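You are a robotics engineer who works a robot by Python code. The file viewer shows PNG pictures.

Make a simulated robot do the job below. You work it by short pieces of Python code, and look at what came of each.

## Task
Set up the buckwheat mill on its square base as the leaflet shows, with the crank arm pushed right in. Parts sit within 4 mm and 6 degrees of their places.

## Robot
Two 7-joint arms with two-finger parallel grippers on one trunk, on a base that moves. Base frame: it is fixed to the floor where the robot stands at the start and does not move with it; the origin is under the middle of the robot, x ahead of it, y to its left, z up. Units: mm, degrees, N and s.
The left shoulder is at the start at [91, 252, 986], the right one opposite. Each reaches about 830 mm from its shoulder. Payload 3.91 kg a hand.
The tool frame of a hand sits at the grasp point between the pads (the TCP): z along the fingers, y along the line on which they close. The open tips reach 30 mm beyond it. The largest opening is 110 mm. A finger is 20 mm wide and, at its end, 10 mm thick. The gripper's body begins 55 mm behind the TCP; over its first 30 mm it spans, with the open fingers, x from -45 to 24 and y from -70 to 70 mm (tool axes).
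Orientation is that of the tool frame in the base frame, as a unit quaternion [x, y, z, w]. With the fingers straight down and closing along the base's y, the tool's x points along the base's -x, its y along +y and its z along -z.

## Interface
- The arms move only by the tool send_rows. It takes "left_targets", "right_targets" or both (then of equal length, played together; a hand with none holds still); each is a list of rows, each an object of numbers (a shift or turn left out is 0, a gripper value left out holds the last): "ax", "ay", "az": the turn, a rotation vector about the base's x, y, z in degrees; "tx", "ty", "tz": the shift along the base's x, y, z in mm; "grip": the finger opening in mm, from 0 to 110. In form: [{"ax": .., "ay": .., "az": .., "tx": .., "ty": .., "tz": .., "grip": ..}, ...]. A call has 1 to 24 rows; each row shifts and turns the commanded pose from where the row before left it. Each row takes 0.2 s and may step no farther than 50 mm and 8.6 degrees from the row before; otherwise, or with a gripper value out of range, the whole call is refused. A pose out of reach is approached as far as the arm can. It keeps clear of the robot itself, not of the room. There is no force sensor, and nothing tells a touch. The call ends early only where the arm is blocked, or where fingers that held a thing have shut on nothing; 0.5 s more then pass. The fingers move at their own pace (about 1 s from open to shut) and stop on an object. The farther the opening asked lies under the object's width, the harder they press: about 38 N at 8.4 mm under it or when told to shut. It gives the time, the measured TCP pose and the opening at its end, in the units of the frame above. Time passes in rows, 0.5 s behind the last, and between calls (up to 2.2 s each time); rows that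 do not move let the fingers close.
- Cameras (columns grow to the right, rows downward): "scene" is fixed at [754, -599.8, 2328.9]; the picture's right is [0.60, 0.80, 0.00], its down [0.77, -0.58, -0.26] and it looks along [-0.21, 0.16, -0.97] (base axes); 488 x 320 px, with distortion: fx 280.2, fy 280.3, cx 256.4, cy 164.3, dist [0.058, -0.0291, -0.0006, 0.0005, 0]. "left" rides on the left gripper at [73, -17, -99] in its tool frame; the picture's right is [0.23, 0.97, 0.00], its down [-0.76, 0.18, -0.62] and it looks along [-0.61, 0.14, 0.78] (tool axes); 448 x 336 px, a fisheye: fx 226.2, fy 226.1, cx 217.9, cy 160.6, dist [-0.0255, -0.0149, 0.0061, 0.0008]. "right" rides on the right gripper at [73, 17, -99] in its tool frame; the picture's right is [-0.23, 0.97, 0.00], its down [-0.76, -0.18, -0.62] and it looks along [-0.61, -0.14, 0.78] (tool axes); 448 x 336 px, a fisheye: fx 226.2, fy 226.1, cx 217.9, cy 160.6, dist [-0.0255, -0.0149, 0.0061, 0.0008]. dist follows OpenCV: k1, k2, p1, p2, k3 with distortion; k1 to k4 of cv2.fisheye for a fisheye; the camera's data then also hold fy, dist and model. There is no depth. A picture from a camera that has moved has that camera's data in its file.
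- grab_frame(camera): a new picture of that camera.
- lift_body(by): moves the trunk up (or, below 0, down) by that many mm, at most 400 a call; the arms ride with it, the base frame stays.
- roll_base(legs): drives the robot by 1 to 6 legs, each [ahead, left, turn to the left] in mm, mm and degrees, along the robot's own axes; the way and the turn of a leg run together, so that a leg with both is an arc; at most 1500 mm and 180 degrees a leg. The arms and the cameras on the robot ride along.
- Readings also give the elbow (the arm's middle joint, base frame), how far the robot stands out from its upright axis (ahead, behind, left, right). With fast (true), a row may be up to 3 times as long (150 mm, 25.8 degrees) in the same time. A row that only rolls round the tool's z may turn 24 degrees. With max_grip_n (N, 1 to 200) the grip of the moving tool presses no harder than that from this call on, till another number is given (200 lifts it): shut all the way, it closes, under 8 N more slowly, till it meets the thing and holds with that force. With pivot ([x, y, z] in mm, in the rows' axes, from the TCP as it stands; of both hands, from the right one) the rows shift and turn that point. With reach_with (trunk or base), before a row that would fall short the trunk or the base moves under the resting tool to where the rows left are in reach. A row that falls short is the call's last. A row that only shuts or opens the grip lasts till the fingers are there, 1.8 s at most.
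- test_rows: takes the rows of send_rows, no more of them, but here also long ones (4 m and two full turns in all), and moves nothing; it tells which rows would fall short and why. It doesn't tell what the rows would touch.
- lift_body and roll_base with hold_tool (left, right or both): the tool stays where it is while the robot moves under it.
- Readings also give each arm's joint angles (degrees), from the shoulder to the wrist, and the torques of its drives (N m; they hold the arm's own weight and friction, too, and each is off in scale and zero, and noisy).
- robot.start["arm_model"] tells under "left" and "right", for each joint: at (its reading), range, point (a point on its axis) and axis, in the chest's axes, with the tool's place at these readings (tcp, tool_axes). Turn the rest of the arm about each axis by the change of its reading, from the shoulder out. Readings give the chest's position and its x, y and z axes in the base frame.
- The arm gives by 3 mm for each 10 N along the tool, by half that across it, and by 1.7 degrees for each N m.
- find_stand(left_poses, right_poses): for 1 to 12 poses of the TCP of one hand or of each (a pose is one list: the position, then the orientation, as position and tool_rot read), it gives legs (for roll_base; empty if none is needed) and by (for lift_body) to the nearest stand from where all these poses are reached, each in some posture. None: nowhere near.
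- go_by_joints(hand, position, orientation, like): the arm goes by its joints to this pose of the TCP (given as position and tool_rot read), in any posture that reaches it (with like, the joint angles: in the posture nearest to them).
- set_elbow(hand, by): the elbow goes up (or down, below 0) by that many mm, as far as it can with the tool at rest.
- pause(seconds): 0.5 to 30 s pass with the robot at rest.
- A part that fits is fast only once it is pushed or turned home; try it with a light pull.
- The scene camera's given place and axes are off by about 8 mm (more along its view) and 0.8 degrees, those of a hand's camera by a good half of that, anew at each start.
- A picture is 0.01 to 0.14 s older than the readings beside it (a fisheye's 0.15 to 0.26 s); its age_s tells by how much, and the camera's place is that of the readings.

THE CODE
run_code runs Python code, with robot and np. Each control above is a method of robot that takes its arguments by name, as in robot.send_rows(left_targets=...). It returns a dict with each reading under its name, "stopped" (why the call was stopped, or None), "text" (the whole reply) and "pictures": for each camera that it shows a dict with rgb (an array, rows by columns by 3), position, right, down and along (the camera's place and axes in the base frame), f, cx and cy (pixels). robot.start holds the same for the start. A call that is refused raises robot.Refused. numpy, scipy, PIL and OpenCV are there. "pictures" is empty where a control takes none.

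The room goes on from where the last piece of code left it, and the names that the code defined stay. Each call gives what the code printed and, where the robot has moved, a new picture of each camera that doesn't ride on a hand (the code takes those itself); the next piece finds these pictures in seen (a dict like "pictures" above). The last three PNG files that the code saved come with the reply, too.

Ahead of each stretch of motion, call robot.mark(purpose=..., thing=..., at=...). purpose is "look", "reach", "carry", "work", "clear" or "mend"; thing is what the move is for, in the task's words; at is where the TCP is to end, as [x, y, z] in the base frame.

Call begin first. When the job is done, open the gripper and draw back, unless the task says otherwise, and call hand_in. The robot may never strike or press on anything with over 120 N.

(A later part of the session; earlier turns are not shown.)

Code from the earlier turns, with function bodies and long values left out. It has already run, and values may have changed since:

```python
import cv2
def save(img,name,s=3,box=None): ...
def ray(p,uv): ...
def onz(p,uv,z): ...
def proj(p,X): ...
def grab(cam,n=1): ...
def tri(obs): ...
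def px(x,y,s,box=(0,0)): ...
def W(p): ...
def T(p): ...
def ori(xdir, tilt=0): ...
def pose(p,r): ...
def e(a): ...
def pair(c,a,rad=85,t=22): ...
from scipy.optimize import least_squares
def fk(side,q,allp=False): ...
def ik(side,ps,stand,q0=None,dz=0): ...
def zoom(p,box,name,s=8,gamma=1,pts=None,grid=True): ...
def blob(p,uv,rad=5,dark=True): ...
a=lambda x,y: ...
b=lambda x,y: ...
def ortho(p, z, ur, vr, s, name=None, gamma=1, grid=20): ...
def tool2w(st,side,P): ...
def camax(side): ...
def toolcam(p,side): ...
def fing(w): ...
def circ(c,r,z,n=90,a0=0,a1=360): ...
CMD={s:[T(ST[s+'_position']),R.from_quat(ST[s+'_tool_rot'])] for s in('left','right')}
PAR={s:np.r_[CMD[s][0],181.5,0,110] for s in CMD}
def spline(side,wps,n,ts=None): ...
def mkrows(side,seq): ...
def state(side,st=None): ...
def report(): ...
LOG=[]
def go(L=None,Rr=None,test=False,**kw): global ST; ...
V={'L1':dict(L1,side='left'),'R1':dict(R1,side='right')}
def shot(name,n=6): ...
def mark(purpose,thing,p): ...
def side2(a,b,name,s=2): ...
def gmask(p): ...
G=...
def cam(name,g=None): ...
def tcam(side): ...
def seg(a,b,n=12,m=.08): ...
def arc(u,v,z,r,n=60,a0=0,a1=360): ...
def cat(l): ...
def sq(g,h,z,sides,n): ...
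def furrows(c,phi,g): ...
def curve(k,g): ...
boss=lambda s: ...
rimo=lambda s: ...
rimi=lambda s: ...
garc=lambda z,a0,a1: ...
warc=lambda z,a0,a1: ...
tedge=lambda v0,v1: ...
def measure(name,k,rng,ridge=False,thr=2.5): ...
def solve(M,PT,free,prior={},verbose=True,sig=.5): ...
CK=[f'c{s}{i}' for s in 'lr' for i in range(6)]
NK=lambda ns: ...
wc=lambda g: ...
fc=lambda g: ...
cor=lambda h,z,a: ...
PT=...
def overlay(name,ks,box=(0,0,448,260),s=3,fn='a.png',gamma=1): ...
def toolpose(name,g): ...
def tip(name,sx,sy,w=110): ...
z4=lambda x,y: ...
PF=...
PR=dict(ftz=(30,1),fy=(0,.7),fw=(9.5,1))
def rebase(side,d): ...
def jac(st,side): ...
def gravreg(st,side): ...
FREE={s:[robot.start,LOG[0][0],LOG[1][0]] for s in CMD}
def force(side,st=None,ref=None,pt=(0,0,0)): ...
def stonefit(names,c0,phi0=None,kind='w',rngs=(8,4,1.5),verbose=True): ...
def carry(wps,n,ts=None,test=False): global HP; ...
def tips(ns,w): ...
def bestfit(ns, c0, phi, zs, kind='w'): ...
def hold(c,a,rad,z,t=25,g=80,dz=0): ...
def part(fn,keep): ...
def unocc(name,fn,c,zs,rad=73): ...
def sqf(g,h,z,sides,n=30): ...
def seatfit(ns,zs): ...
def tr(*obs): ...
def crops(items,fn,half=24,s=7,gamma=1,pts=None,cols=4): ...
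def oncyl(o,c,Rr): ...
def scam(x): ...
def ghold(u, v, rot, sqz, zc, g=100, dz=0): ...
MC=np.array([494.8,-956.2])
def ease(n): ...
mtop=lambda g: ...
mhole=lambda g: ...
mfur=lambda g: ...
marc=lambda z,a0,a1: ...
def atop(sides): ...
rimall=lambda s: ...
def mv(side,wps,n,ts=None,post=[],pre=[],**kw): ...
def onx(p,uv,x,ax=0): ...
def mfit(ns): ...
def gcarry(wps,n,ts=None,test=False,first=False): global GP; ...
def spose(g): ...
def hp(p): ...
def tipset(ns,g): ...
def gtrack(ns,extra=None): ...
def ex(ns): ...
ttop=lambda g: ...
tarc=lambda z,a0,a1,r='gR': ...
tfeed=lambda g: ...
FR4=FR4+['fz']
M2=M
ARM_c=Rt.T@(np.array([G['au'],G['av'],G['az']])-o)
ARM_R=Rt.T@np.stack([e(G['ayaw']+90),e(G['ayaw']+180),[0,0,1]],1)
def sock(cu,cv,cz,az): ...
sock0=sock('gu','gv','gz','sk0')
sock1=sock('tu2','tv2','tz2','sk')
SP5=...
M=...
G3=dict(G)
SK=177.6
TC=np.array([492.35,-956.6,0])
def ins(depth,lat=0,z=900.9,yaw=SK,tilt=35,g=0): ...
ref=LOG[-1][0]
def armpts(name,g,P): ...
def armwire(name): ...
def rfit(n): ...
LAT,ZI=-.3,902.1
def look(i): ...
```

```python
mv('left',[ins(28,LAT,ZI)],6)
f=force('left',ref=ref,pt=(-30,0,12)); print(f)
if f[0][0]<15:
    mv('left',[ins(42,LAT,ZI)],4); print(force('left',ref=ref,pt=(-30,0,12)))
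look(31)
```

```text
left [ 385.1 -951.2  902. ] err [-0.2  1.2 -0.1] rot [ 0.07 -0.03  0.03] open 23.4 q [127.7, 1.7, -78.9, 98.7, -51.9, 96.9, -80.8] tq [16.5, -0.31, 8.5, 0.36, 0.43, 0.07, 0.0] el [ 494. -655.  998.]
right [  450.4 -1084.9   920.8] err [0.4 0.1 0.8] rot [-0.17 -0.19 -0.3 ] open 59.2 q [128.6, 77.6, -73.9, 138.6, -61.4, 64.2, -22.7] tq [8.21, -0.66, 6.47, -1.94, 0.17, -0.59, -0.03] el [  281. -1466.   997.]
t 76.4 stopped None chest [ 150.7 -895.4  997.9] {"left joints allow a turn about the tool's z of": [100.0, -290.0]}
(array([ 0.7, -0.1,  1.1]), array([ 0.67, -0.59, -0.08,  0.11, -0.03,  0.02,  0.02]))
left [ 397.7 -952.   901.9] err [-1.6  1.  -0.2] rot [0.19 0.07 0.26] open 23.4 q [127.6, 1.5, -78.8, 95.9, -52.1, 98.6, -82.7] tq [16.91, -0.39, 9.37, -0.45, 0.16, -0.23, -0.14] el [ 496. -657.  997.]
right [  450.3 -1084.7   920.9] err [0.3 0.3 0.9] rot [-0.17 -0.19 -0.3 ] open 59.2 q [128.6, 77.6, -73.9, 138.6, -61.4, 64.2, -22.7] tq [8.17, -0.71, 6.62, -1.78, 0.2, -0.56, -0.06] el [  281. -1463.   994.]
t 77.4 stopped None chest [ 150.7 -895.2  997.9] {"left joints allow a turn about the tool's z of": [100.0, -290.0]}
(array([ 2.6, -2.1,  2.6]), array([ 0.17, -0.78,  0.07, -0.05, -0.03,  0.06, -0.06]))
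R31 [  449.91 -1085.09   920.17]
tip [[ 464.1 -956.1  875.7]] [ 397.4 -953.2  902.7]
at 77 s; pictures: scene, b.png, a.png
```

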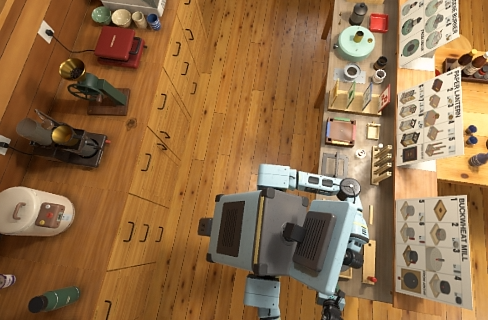

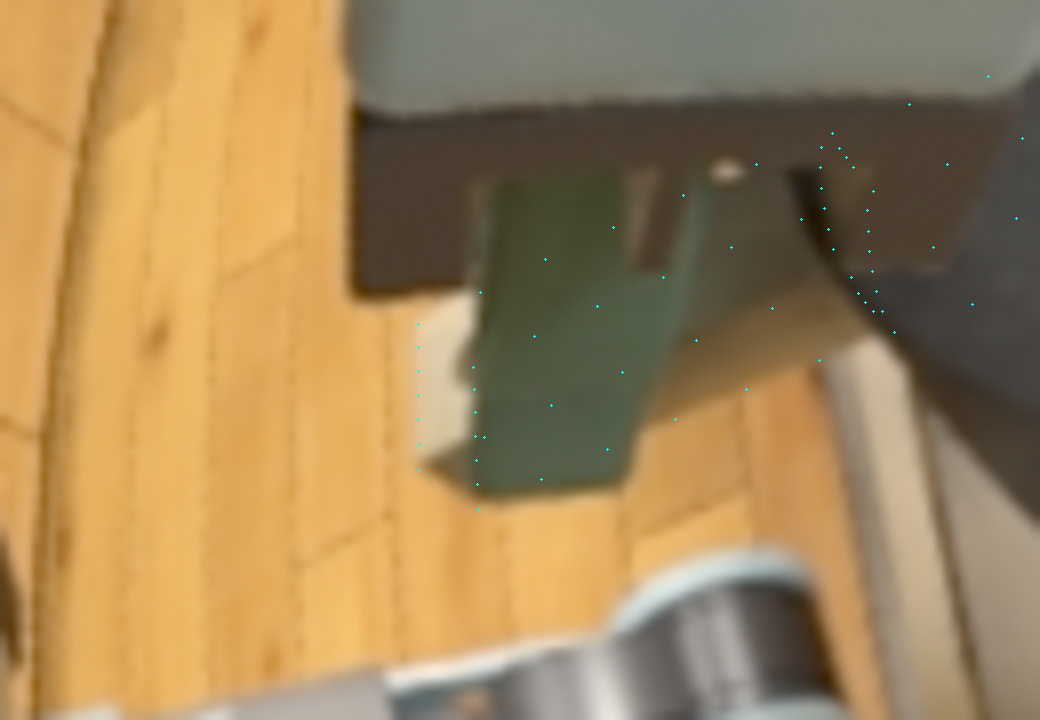

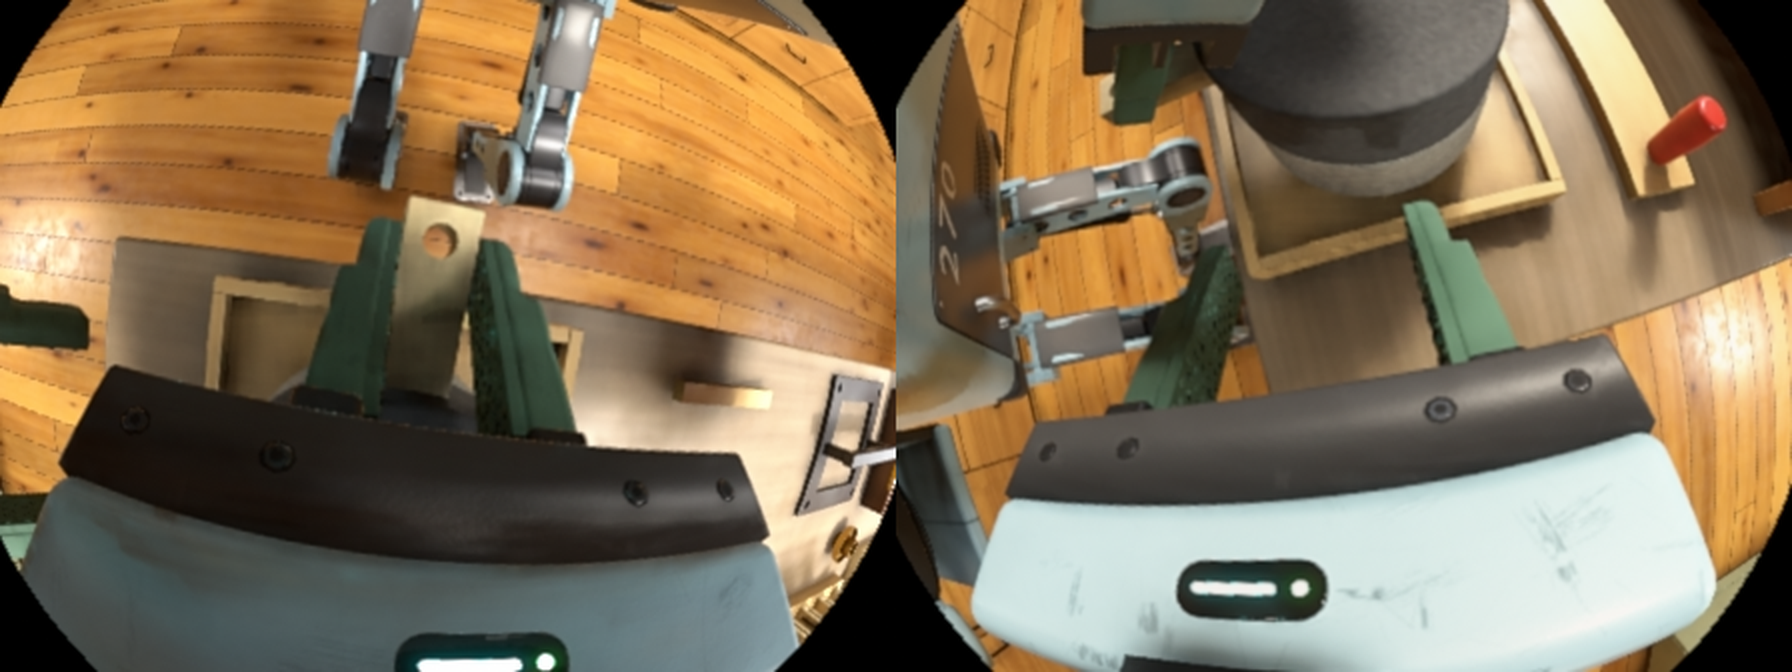

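```python
LAT,ZI=0.1,901.7
mv('left',[ins(47.5,LAT,ZI)],3); print(force('left',ref=ref,pt=(-30,0,12)))
look(32)
save(np.hstack([V[n]['rgb'][0:110,80:320] for n in('R31','R32')]).clip(0,255)**.7*255**.3,'c.png',3.2)
```

```text
left [ 402.3 -953.7  902.3] err [-2.6 -0.9  0.6] rot [ 0.09  0.36 -0.04] open 23.4 q [127.5, 1.3, -78.8, 94.9, -52.2, 99.1, -83.5] tq [17.42, 1.87, 8.54, -2.0, -1.07, 0.16, -0.07] el [ 496. -658.  997.]
right [  450.  -1085.7   920.9] err [-0.  -0.7  0.9] rot [-0.13 -0.29 -0.34] open 59.2 q [128.6, 77.6, -73.9, 138.6, -61.4, 64.2, -22.7] tq [8.09, -0.42, 6.44, -1.92, 0.21, -0.51, -0.03] el [  279. -1463.   997.]
t 78.3 stopped None chest [ 151.1 -895.2  997.2] {"left joints allow a turn about the tool's z of": [90.0, -290.0]}
(array([ 8.9, -1.1,  0.8]), array([ 0.35, -0.7 , -0.04, -0.09, -0.02,  0.04, -0.03]))
R32 [  448.92 -1084.76   920.56]
tip [[ 467.7 -956.6  875.1]] [ 401.1 -953.5  902.3]
at 78 s; pictures: scene, b.png, a.png, c.png
```

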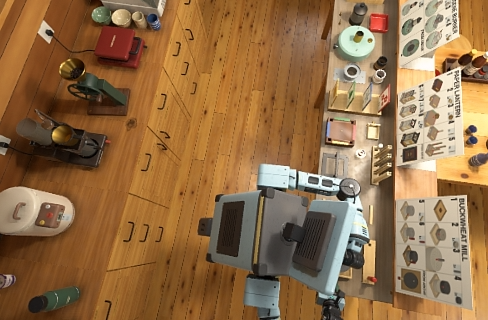

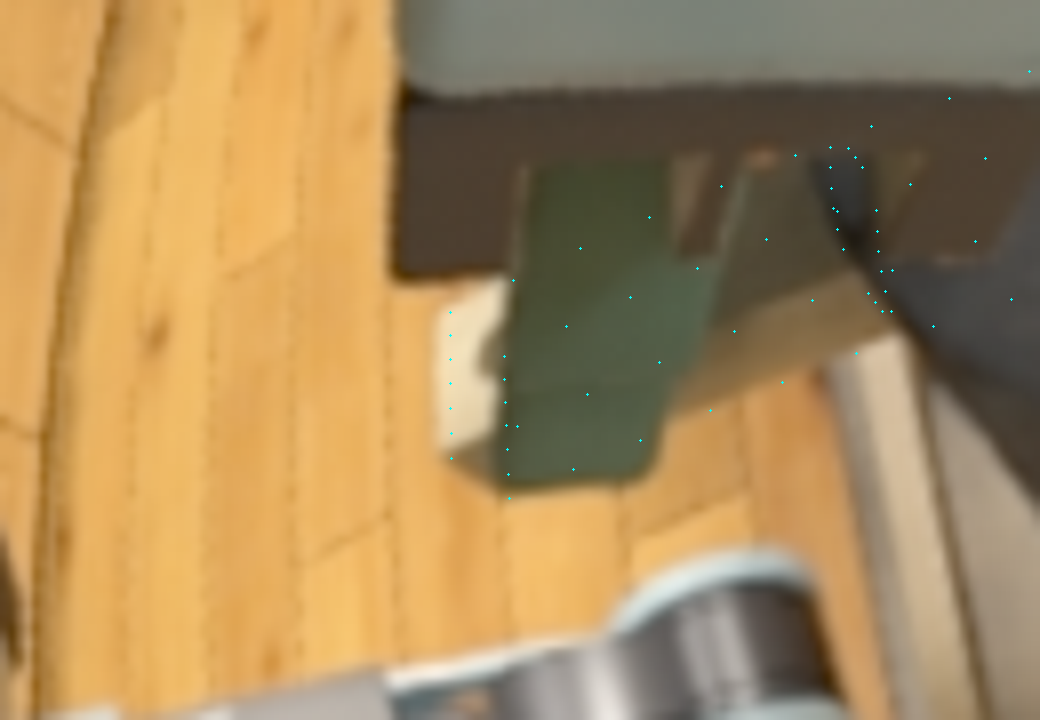

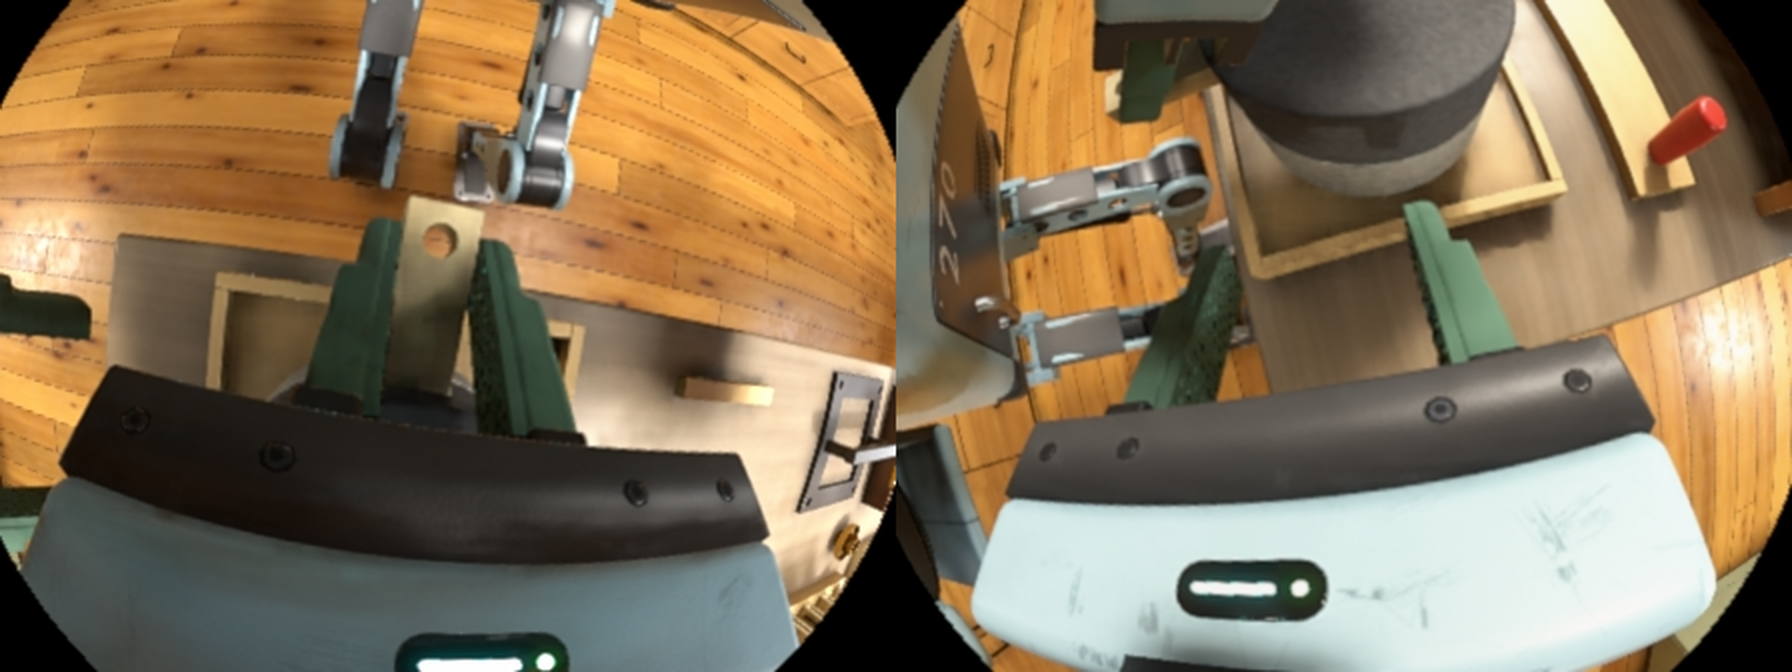

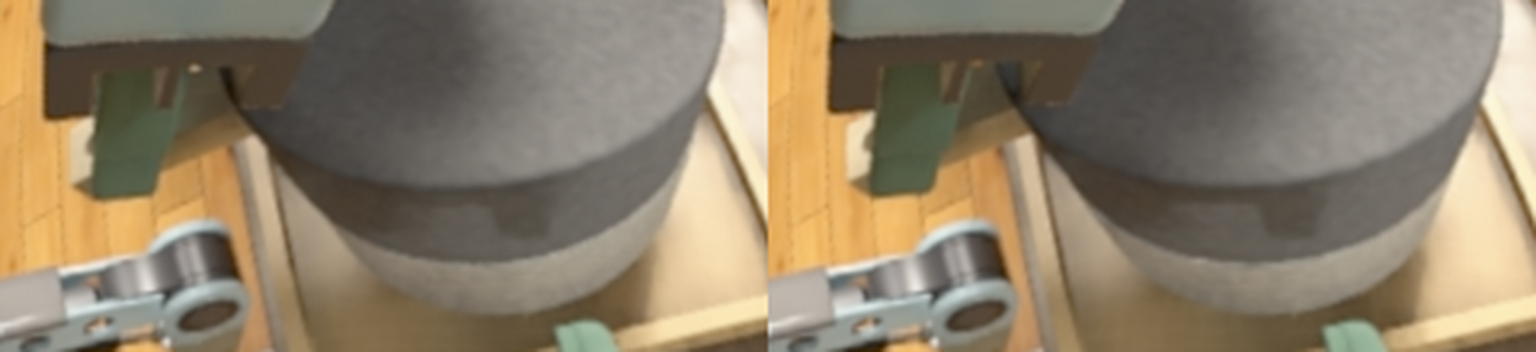

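```python
def millfit(n,verbose=True):
    for rng in(3.5,1.5):
        M=[measure(n,k,rng,thr=1.5) for k in(tarc('tz2',-150,0),tarc('ti',-160,-50),marc('mb',-150,-70),unocc(n,rimall('FN'),MC,(898,870,848,820,800)),unocc(n,lambda g:sqf(g,'ri','rz','FR',20),MC,(898,870,848,820,800)),tedge(-1130,-960))]
        solve(M,[],NK([n])+['tu2','tv2','mu','mv','bu'],verbose=rng<2)
Gs=dict(G)
for n in('R26','R31','R32'): millfit(n)
mv('left',[ins(49.3,LAT,ZI)],1); print(force('left',ref=ref,pt=(-30,0,12)))
shot('L33');shot('R33'); millfit('R33')
save(np.hstack([V[n]['rgb'][90:215,180:255] for n in('L31','L32','L33')]).clip(0,255)**.6*255**.4,'a.png',6)
# leaflet top view, rectified from the hand pictures
pl=[px(*xy,10,(0,0)) for xy in[(865,675),(1088,668),(1043,866),(832,866)]]
ims=[]
for n,box in(('R2',(390,215,448,300)),('R18',(385,205,448,300)),('R14',(385,205,448,300))):
    a=V[n]['rgb'][205:300,385:448]; ims.append(a)
save(np.hstack(ims),'b.png',7)
```

```text
cost 18.7 121 tu2=492.14(0.38) tv2=-956.28(0.19) mu=492.68(0.57) mv=-957.41(0.29) bu=493.34(0.37)
cost 22.6 123 tu2=492.70(0.35) tv2=-956.35(0.19) mu=493.82(0.53) mv=-957.34(0.29) bu=493.62(0.30)
cost 24.2 122 tu2=494.60(0.36) tv2=-957.12(0.19) mu=493.72(0.52) mv=-957.40(0.29) bu=493.68(0.29)
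left [ 402.4 -953.4  902.4] err [-4.2 -0.5  0.7] rot [ 0.09  0.44 -0.2 ] open 23.4 q [127.4, 1.3, -78.8, 94.8, -52.2, 99.3, -83.7] tq [17.13, 4.44, 8.32, -2.81, -1.68, 0.43, -0.08] el [ 496. -658.  997.]
right [  449.6 -1085.9   921. ] err [-0.4 -0.9  1. ] rot [-0.13 -0.29 -0.34] open 59.2 q [128.6, 77.6, -73.9, 138.6, -61.4, 64.2, -22.7] tq [8.27, -0.76, 6.25, -1.74, 0.21, -0.6, -0.05] el [  279. -1463.   997.]
t 78.6 stopped None chest [ 150.7 -895.2  997.2] {"left joints allow a turn about the tool's z of": [90.0, -290.0]}
(array([12.5,  0. ,  0.3]), array([-0.26,  0.47, -0.01, -0.03,  0.03, -0.02, -0.08]))
cost 21.2 120 tu2=495.42(0.37) tv2=-957.30(0.19) mu=493.47(0.53) mv=-957.36(0.29) bu=493.51(0.29)
at 79 s; pictures: scene, a.png, b.png
```

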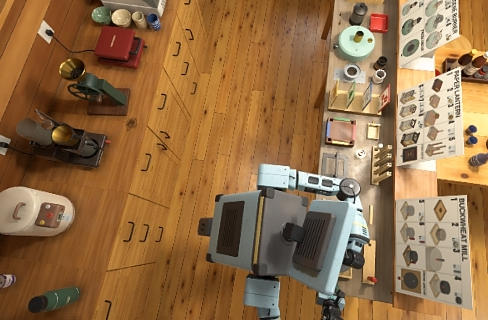

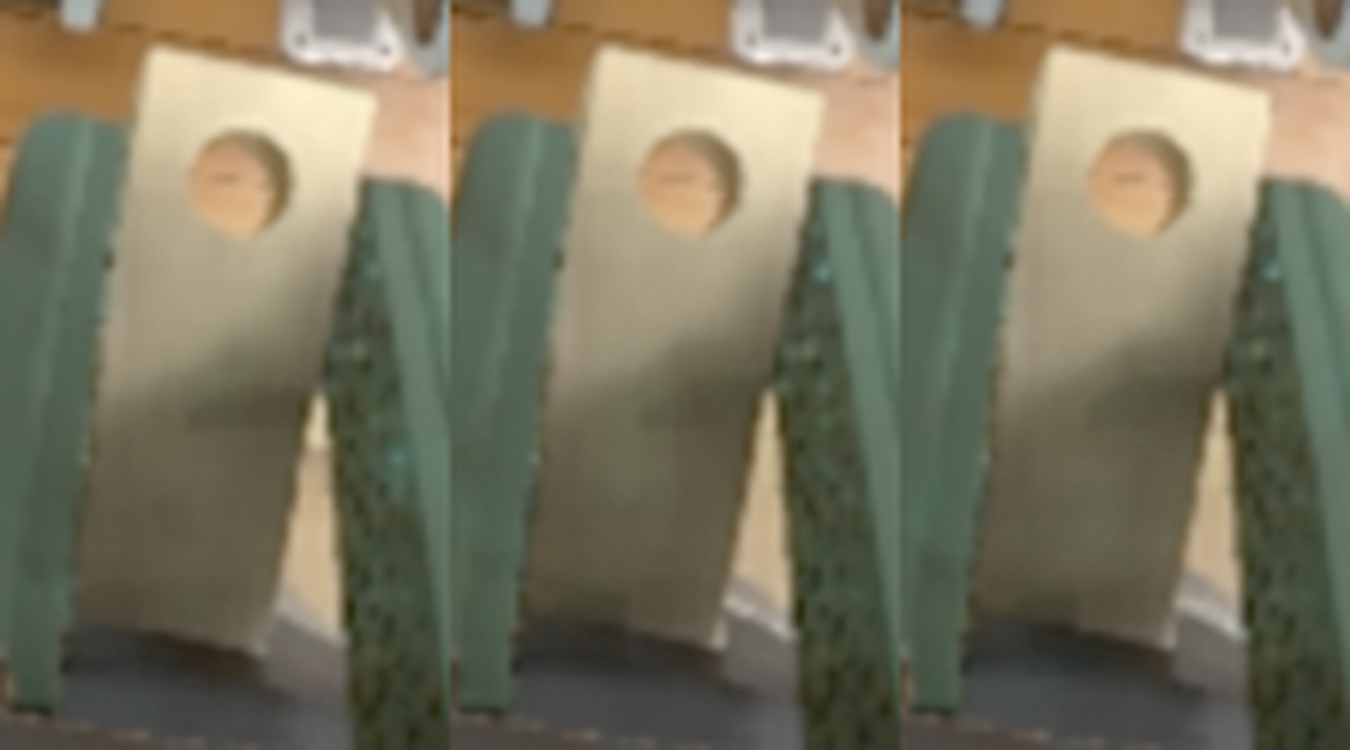

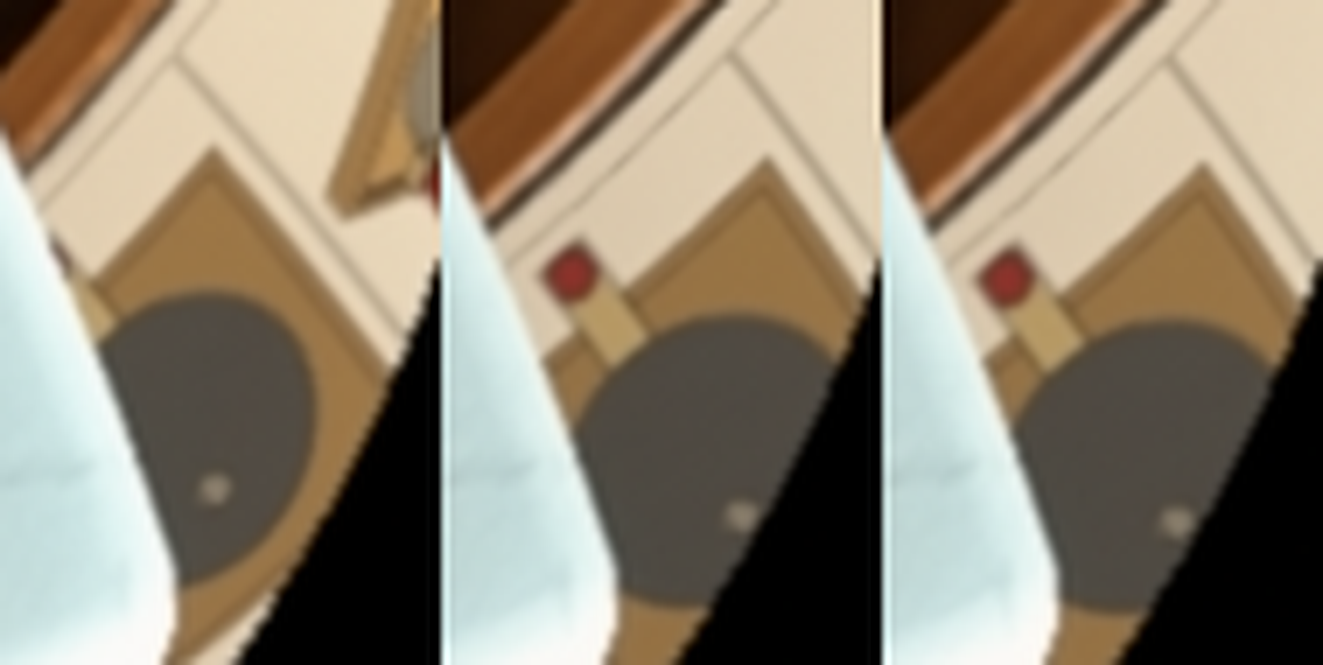

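```python
# rectify the leaflet's top view with lines and points seen in R18
p=V['R18']; q=lambda x,y:px(x-441,y,7,(385,205))
def nrm(uv):
    d=ray(p,uv); c=ray(p,q(690,400))[0]; a=np.cross(c,[0,0,1]);a/=np.linalg.norm(a);b=np.cross(c,a); return np.stack([d@a/(d@c),d@b/(d@c)],1)
cir=nrm([q(*xy) for xy in[(580,425),(605,380),(660,333),(700,318),(740,313),(790,325),(835,358),(630,600),(670,607),(705,604)]])
ed=nrm([q(*xy) for xy in[(545,358),(575,333),(628,285),(700,218),(767,155)]]); ed2=nrm([q(*xy) for xy in[(767,155),(820,228),(868,296)]]); fh=nrm([q(742,517)]); hc=nrm([q(571,274)])
def Hx(h,P): w=1+P@h[6:8]; return np.stack([(P@h[0:2]+h[2])/w,(P@h[3:5]+h[5])/w],1)
A=cv2.getAffineTransform(np.float32([ed[-1],fh[0],hc[0]]),np.float32([(-95,95),(30,0),(-116,0)]))
s=least_squares(lambda h:np.r_[np.linalg.norm(Hx(h,cir),axis=1)-70,Hx(h,ed)[:,0]+95,Hx(h,ed2)[:,1]-95,Hx(h,fh)[0]-[30,0],Hx(h,hc)[0,1]],np.r_[A.ravel(),0,0])
print('leaflet handle',Hx(s.x,hc),np.abs(s.fun).max())
print('hole now',armpts('L33',G,[(-38.2,0,0)]),armpts('L32',G,[(-38.2,0,0)]),G['tu2'])
# handle: fit a cone through its outline
G.update(hu=672.5,hv=-1039,hu2=672.5,hv2=-1039,hr1=8.5,hr2=11,hz=873)
def hsil(n):
    o=T(cam(n)['position'])
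    def f(g):
        l=[]
        for s_ in(-1,1):
            P=[]
            for c,r_ in((np.array([g['hu'],g['hv'],800]),g['hr1']),(np.array([g['hu2'],g['hv2'],868]),g['hr2'])):
                d=o[:2]-c[:2]; k=(g['hr2']-g['hr1'])/68; a=np.degrees(np.arctan2(d[1],d[0])+s_*np.arccos((r_+k*(o[2]-c[2]))/np.linalg.norm(d))); P.append(c+r_*e(a))
            l.append(seg(P[0],P[1],10,.05))
        return cat(l)
    return f
def htopc(n):
    o=T(cam(n)['position']); a=np.degrees(np.arctan2(-1039-o[1],672-o[0])); return lambda g:arc(g['hu2'],g['hv2'],g['hz'],g['hr2']-.5,6,a-50,a+70)
NS=['R1','R10','R11','R13','L22','L25','L26','R26']
for rng in(3,1.5):
    solve([measure(n,k(n),rng) for n in NS for k in(hsil,htopc)],[],['hu','hv','hu2','hv2','hr1','hr2','hz'],verbose=rng<2)
pk=crops([(n,(672,-1039,835)) for n in NS],'a.png',42,4,pts=np.vstack([circ((G['hu'],G['hv']),G['hr1'],797.5,16),circ((G['hu2'],G['hv2']),G['hr2'],G['hz'],16)]))
```

```text
leaflet handle [[-116.67164111    0.48821367]] 1.4062743554258361
hole now [[ 380.26770616 -953.59846215  882.49317509]] [[ 379.61941413 -952.87625528  882.64381347]] 495.4158612886761
cost 58.7 185 hu=673.25(0.16) hv=-1037.86(0.18) hu2=673.19(0.15) hv2=-1037.50(0.17) hr1=9.54(0.12) hr2=12.15(0.13) hz=866.74(0.27)
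at 79 s; pictures: a.png
```

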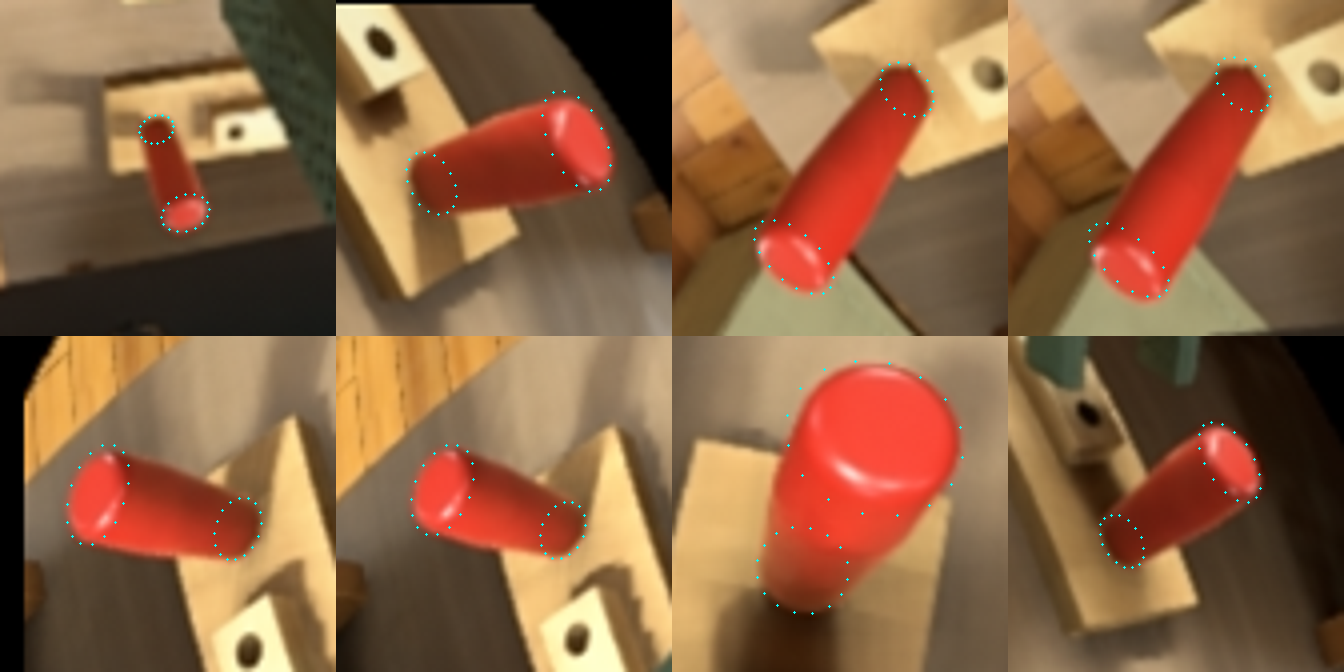

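```python
mark('clear','crank arm',[355,-830,920])
q=[ins(45.3,LAT,ZI),ins(45.3,LAT,ZI,g=50)]
PAR0=PAR['left'].copy(); PAR['left']=np.array(q[-1])
seq=np.vstack([q,spline('left',[ins(43,LAT,932,g=55),[375,-900,936,195,35,60],[355,-830,920,220,35,60]],10,[.3,.62,1])]); PAR['left']=PAR0
go(seq); FREE['left'].append(LOG[-1][0])
shot('L34');shot('R34')
mark('reach','handle',[672.4,-1047.3,856.5])
mv('right',[[620,-1090,905,85,40,55],[669.5,-1074,878,85,40,50]],9,[.65,1]); FREE['right'].append(LOG[-1][0])
shot('R35'); side2('L34','R34','a.png')
zoom(V['R35'],(100,0,340,200),'b.png',4,1,proj(cam('R35'),W(np.vstack([circ((G['hu'],G['hv']),9,797.5,16),circ((G['hu2'],G['hv2']),11,867.5,16)]))))
print(toolpose('R35',G)[0])
```

```text
Traceback (most recent call last):
  File "code58", line 6, in <module>
    go(seq); FREE['left'].append(LOG[-1][0])
    ~~^^^^^
  File "code12", line 36, in go
    ST=robot.send_rows(**args,**kw)
Refused: row 8 steps farther than a row can; nothing moved
at 79 s; pictures: scene
```

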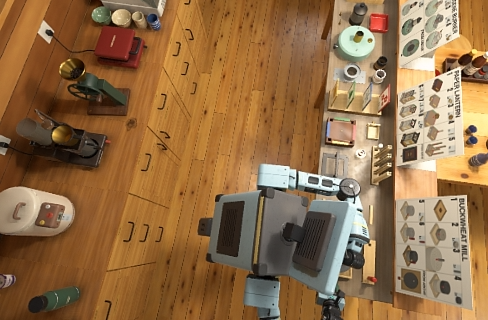

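```python
PAR0=PAR['left'].copy(); PAR['left']=np.array(q[-1])
seq=np.vstack([q,spline('left',[ins(43,LAT,932,g=55),[375,-900,936,195,35,60],[355,-830,920,220,35,60]],13,[.25,.58,1])]); PAR['left']=PAR0
go(seq); FREE['left'].append(LOG[-1][0])
shot('L34');shot('R34')
mark('reach','handle',[672.4,-1047.3,856.5])
mv('right',[[620,-1090,905,85,40,55],[669.5,-1074,878,85,40,50]],10,[.7,1]); FREE['right'].append(LOG[-1][0])
shot('R35'); side2('L34','R34','a.png')
zoom(V['R35'],(100,0,340,200),'b.png',4,1,proj(cam('R35'),W(np.vstack([circ((G['hu'],G['hv']),9,797.5,16),circ((G['hu2'],G['hv2']),11,867.5,16)]))))
print(toolpose('R35',G)[0])
```

```text
left [ 355.7 -830.3  921.4] err [ 0.7 -0.3  1.4] rot [-0.07 -0.07 -0.05] open 59.1 q [130.5, 37.1, -75.0, 132.2, -51.2, 75.4, -45.5] tq [13.08, 0.15, 7.0, -0.41, 0.27, -0.35, 0.06] el [ 439. -460. 1011.]
right [  450.7 -1085.7   920.6] err [ 0.7 -0.7  0.6] rot [-0.17 -0.19 -0.3 ] open 59.2 q [128.7, 77.6, -73.8, 138.6, -61.3, 64.2, -22.7] tq [8.13, -0.39, 6.27, -1.62, 0.16, -0.53, -0.03] el [  283. -1461.   996.]
t 82.2 stopped None chest [ 151.6 -895.1  996.9] {"left joints allow a turn about the tool's z of": [150.0, -240.0]}
left [ 355.8 -830.2  921.3] err [ 0.8 -0.2  1.3] rot [-0.07 -0.07 -0.05] open 59.1 q [130.4, 37.0, -75.1, 132.2, -51.4, 75.4, -45.6] tq [13.1, 0.12, 7.07, -0.6, 0.31, -0.34, 0.01] el [ 437. -459. 1014.]
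right [  670.2 -1073.    879.2] err [0.7 1.  1.2] rot [ 0.15 -0.   -0.17] open 48.7 q [122.3, 50.3, -77.4, 91.5, -64.8, 69.9, -45.3] tq [16.73, 0.4, 8.52, 0.62, 0.41, -0.4, -0.03] el [  413. -1377.   975.]
t 84.8 stopped None chest [ 151.3 -895.5  998.2] {"right joints allow a turn about the tool's z of": [250.0, -130.0]}
[  670.40194041 -1073.74066058   880.63143924]
at 85 s; pictures: scene, a.png, b.png
```

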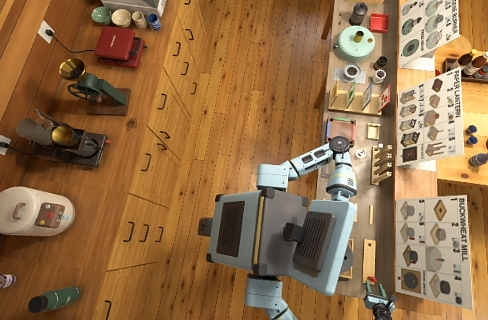

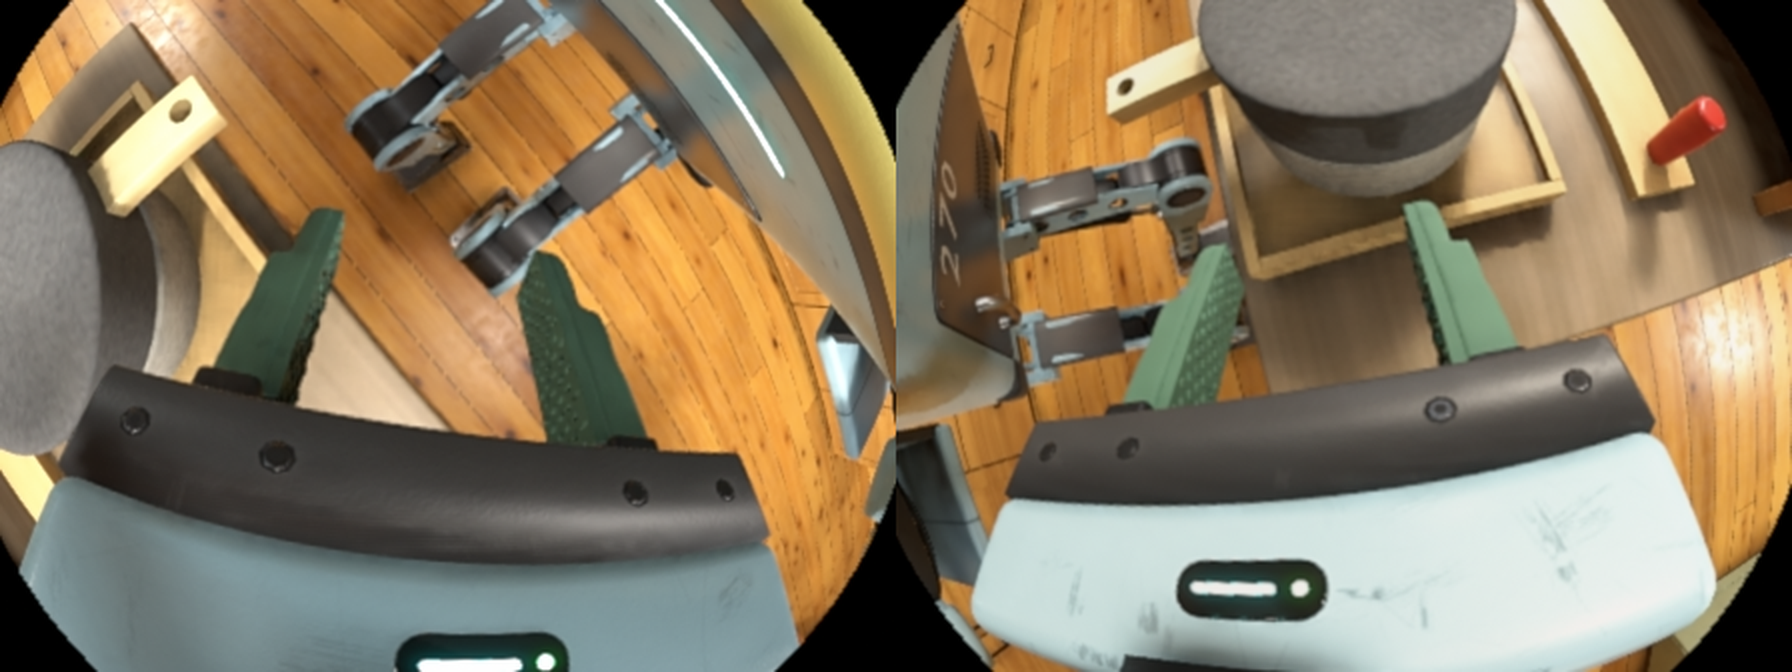

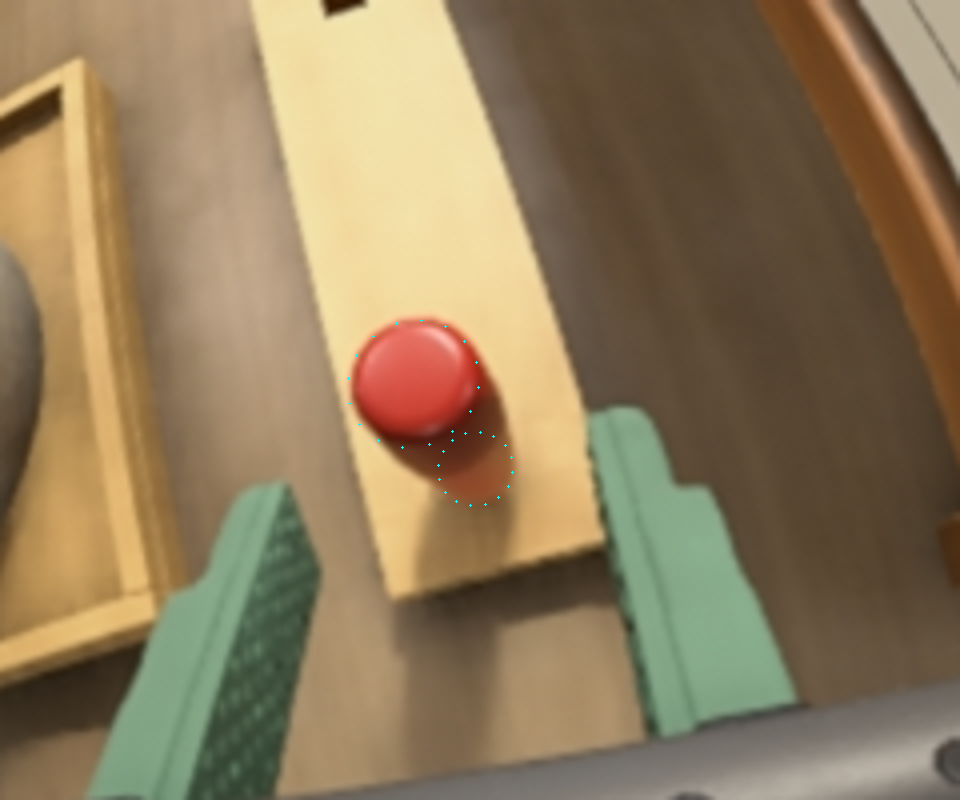

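```python
mv('right',[[671.6,-1047.8,854.7,85,40,42]],5,post=[0]); print(force('right',pt=(0,0,15)))
shot('R36'); o36,R36=toolpose('R36',G); print(o36)
zoom(V['R36'],(140,40,300,200),'b.png',5,1,proj(cam('R36'),W(np.vstack([circ((G['hu'],G['hv']),9,797.5,16),circ((G['hu2'],G['hv2']),10.5,867.5,16)]))))
G.update(ku=380,kv=-953,kz=882.5,kyaw=177.6)
def kcur(sides):
    def f(g):
        c=np.array([g['ku'],g['kv'],g['kz']]); x=e(g['kyaw']); y=e(g['kyaw']-90)*12.05; dn=np.array([0,0,-13.7])
        d=dict(H=arc(*c,g['ar'],12),E=seg(c+11.8*x-y,c+11.8*x+y,4,.2),L=seg(c+10*x+y,c-40*x+y,8),R=seg(c+10*x-y,c-40*x-y,8),l=seg(c+10*x+y+dn,c-25*x+y+dn,6),r=seg(c+10*x-y+dn,c-35*x-y+dn,6))
        return cat([d[s] for s in sides])
    return f
for rng in(3,1.5):
    M=[measure('L34',k,rng,thr=1.5) for k in(kcur('HERl'),ttop,tarc('ti',95,160),unocc('L34',lambda g:sqf(g,'ri','rz','R',20),MC,(898,870,848,820,800)),unocc('L34',rimall('R'),MC,(898,870,848,820,800)),marc('mb',110,160))]
    M+=[measure('R34',k,rng,thr=1.5) for k in(kcur('HELr'),ttop,tarc('ti',-160,-50),marc('mb',-150,-70),unocc('R34',rimall('FN'),MC,(898,870,848,820,800)),unocc('R34',lambda g:sqf(g,'ri','rz','FR',20),MC,(898,870,848,820,800)))]
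    G['bu']=G3['bu']; solve(M,[],NK(['L34','R34'])+['tu2','tv2','tz2','mu','mv','ku','kv','kz','kyaw'],verbose=rng<2)
print(toolpose('L34',G)[0],toolpose('R34',G)[0],np.hypot(G['ku']-G['tu2'],G['kv']-G['tv2']))
pk=crops([(n,(395,-953,880)) for n in('L34','R34')],'a.png',40,8,pts=kcur('HELRlr')(G)[0],cols=2)
```

```text
left [ 355.6 -830.3  921.4] err [ 0.6 -0.3  1.4] rot [-0.07 -0.07 -0.05] open 59.1 q [130.4, 37.0, -75.1, 132.2, -51.4, 75.4, -45.6] tq [13.32, -0.41, 6.96, -0.68, 0.32, -0.34, 0.01] el [ 437. -459. 1014.]
right [  671.1 -1047.3   855.9] err [-0.5  0.5  1.2] rot [ 0.02 -0.09 -0.04] open 21.6 q [121.4, 47.6, -80.3, 92.1, -66.5, 65.5, -44.0] tq [15.88, 0.54, 8.08, 0.37, 0.31, -0.41, -0.06] el [  425. -1369.   968.]
t 86.7 stopped None chest [ 151.2 -895.6  998.1] {"right joints allow a turn about the tool's z of": [250.0, -130.0]}
(array([ 0.1,  1. , -1.3]), array([-0.57,  0.68, -0.07, -0.15,  0.1 , -0.06, -0.02]))
[  671.27183413 -1046.75667543   854.53325199]
cost 48.7 234 tu2=495.96(0.21) tv2=-957.10(0.17) tz2=899.02(0.30) mu=493.86(0.34) mv=-957.19(0.23) ku=379.87(0.24) kv=-952.51(0.23) kz=882.35(0.25) kyaw=177.42(0.51)
[ 355.71801876 -832.62873879  921.0659534 ] [  449.68922878 -1084.71225639   919.79420797] 116.17880472906639
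at 87 s; pictures: scene, b.png, a.png
```

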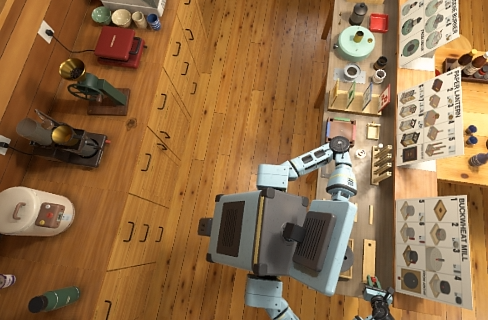

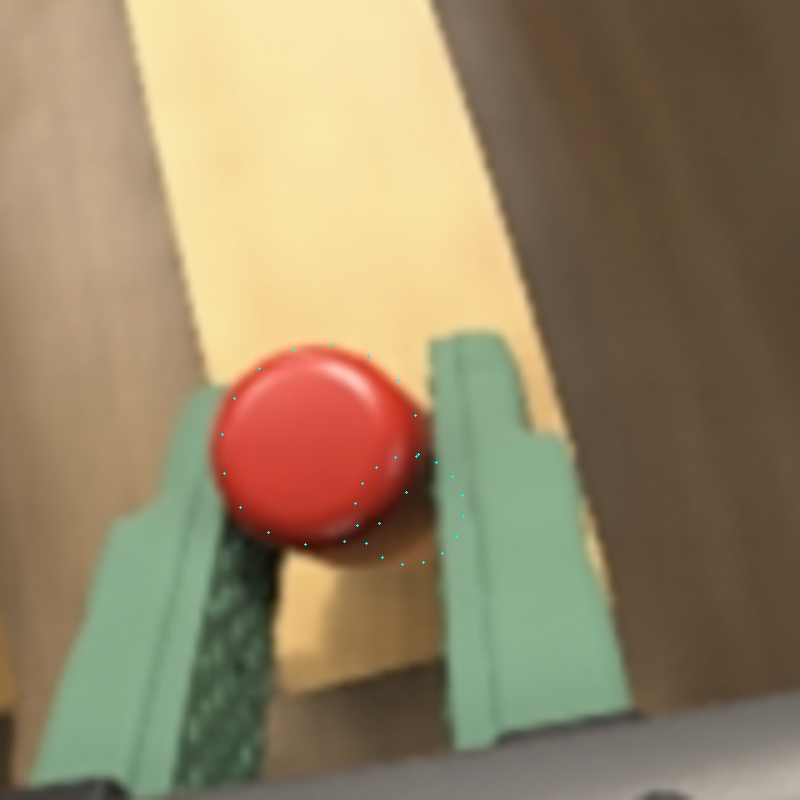

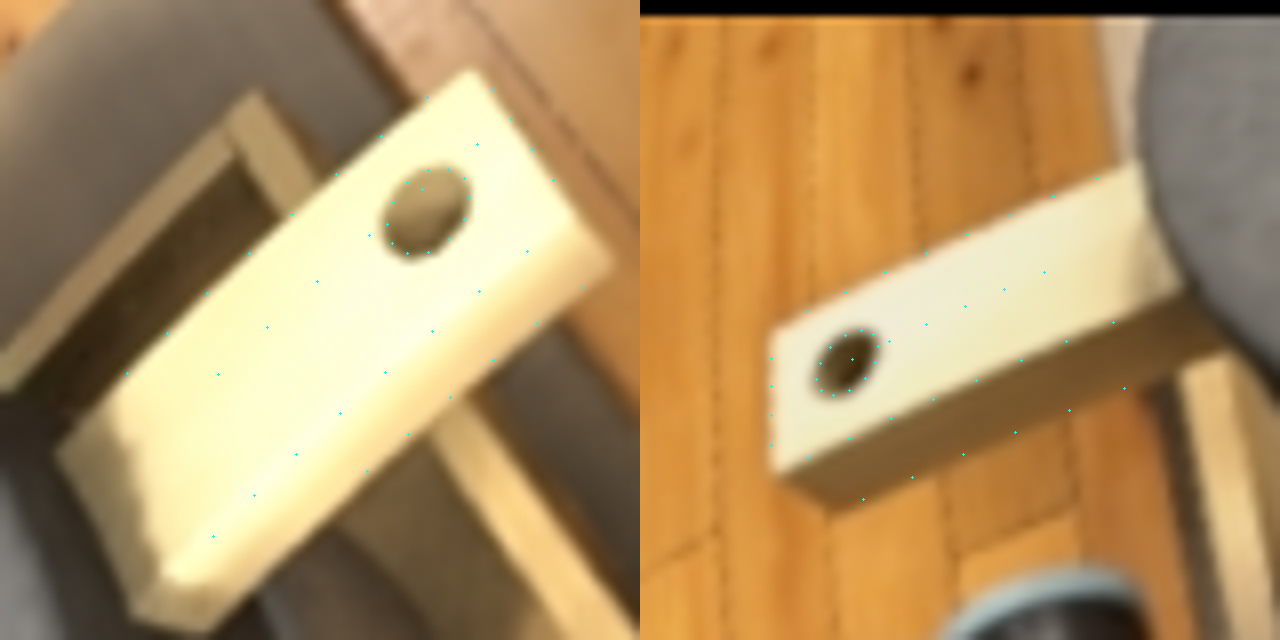

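```python
mark('carry','handle',[384.7,-960.9,940.6])
wp=[[671.6,-1047.8,872,85,40,0],[671.6,-1047.8,884,85,40,0],[570,-1052,962,99,40,0],[432,-1005,975,115,40,0],[384,-961,959,120,40,0]]; ts=[.1,.16,.45,.78,1]
t=go(Rr=np.vstack([spline('right',wp,19,ts),[384,-961,936,120,40,0],[400,-990,980,120,40,0]]),test=True);print(t)
if 'every row' in t:
    mv('right',wp,19,ts); FREE['right'].append(LOG[-1][0]); ref=LOG[-1][0]
    shot('L37');shot('R37');side2('L37','R37','a.png')
    pk=crops([(n,(380,-952.5,900)) for n in('L37','R37')],'b.png',45,8,pts=kcur('HELR')(G)[0],cols=2); print(toolpose('R37',G)[0])
```

```text
every row is in reach
left [ 355.7 -830.4  921.4] err [ 0.7 -0.4  1.4] rot [-0.07 -0.07 -0.05] open 59.1 q [130.5, 37.0, -75.0, 132.1, -51.3, 75.4, -45.5] tq [13.26, -0.14, 6.98, -0.68, 0.32, -0.33, 0.01] el [ 437. -459. 1014.]
right [ 383.1 -961.   958.3] err [-0.9  0.  -0.7] rot [-0.04  0.08 -0.17] open 21.5 q [133.4, 47.1, -71.8, 133.9, -50.7, 67.8, -30.0] tq [11.88, -0.94, 6.84, -3.05, 0.34, -0.53, 0.01] el [  424. -1363.  1025.]
t 91.0 stopped None chest [ 150.9 -896.4  996.9] {"right joints allow a turn about the tool's z of": [220.0, -160.0]}
[ 383.0956653  -961.21753088  958.17713742]
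at 91 s; pictures: scene, a.png, b.png
```

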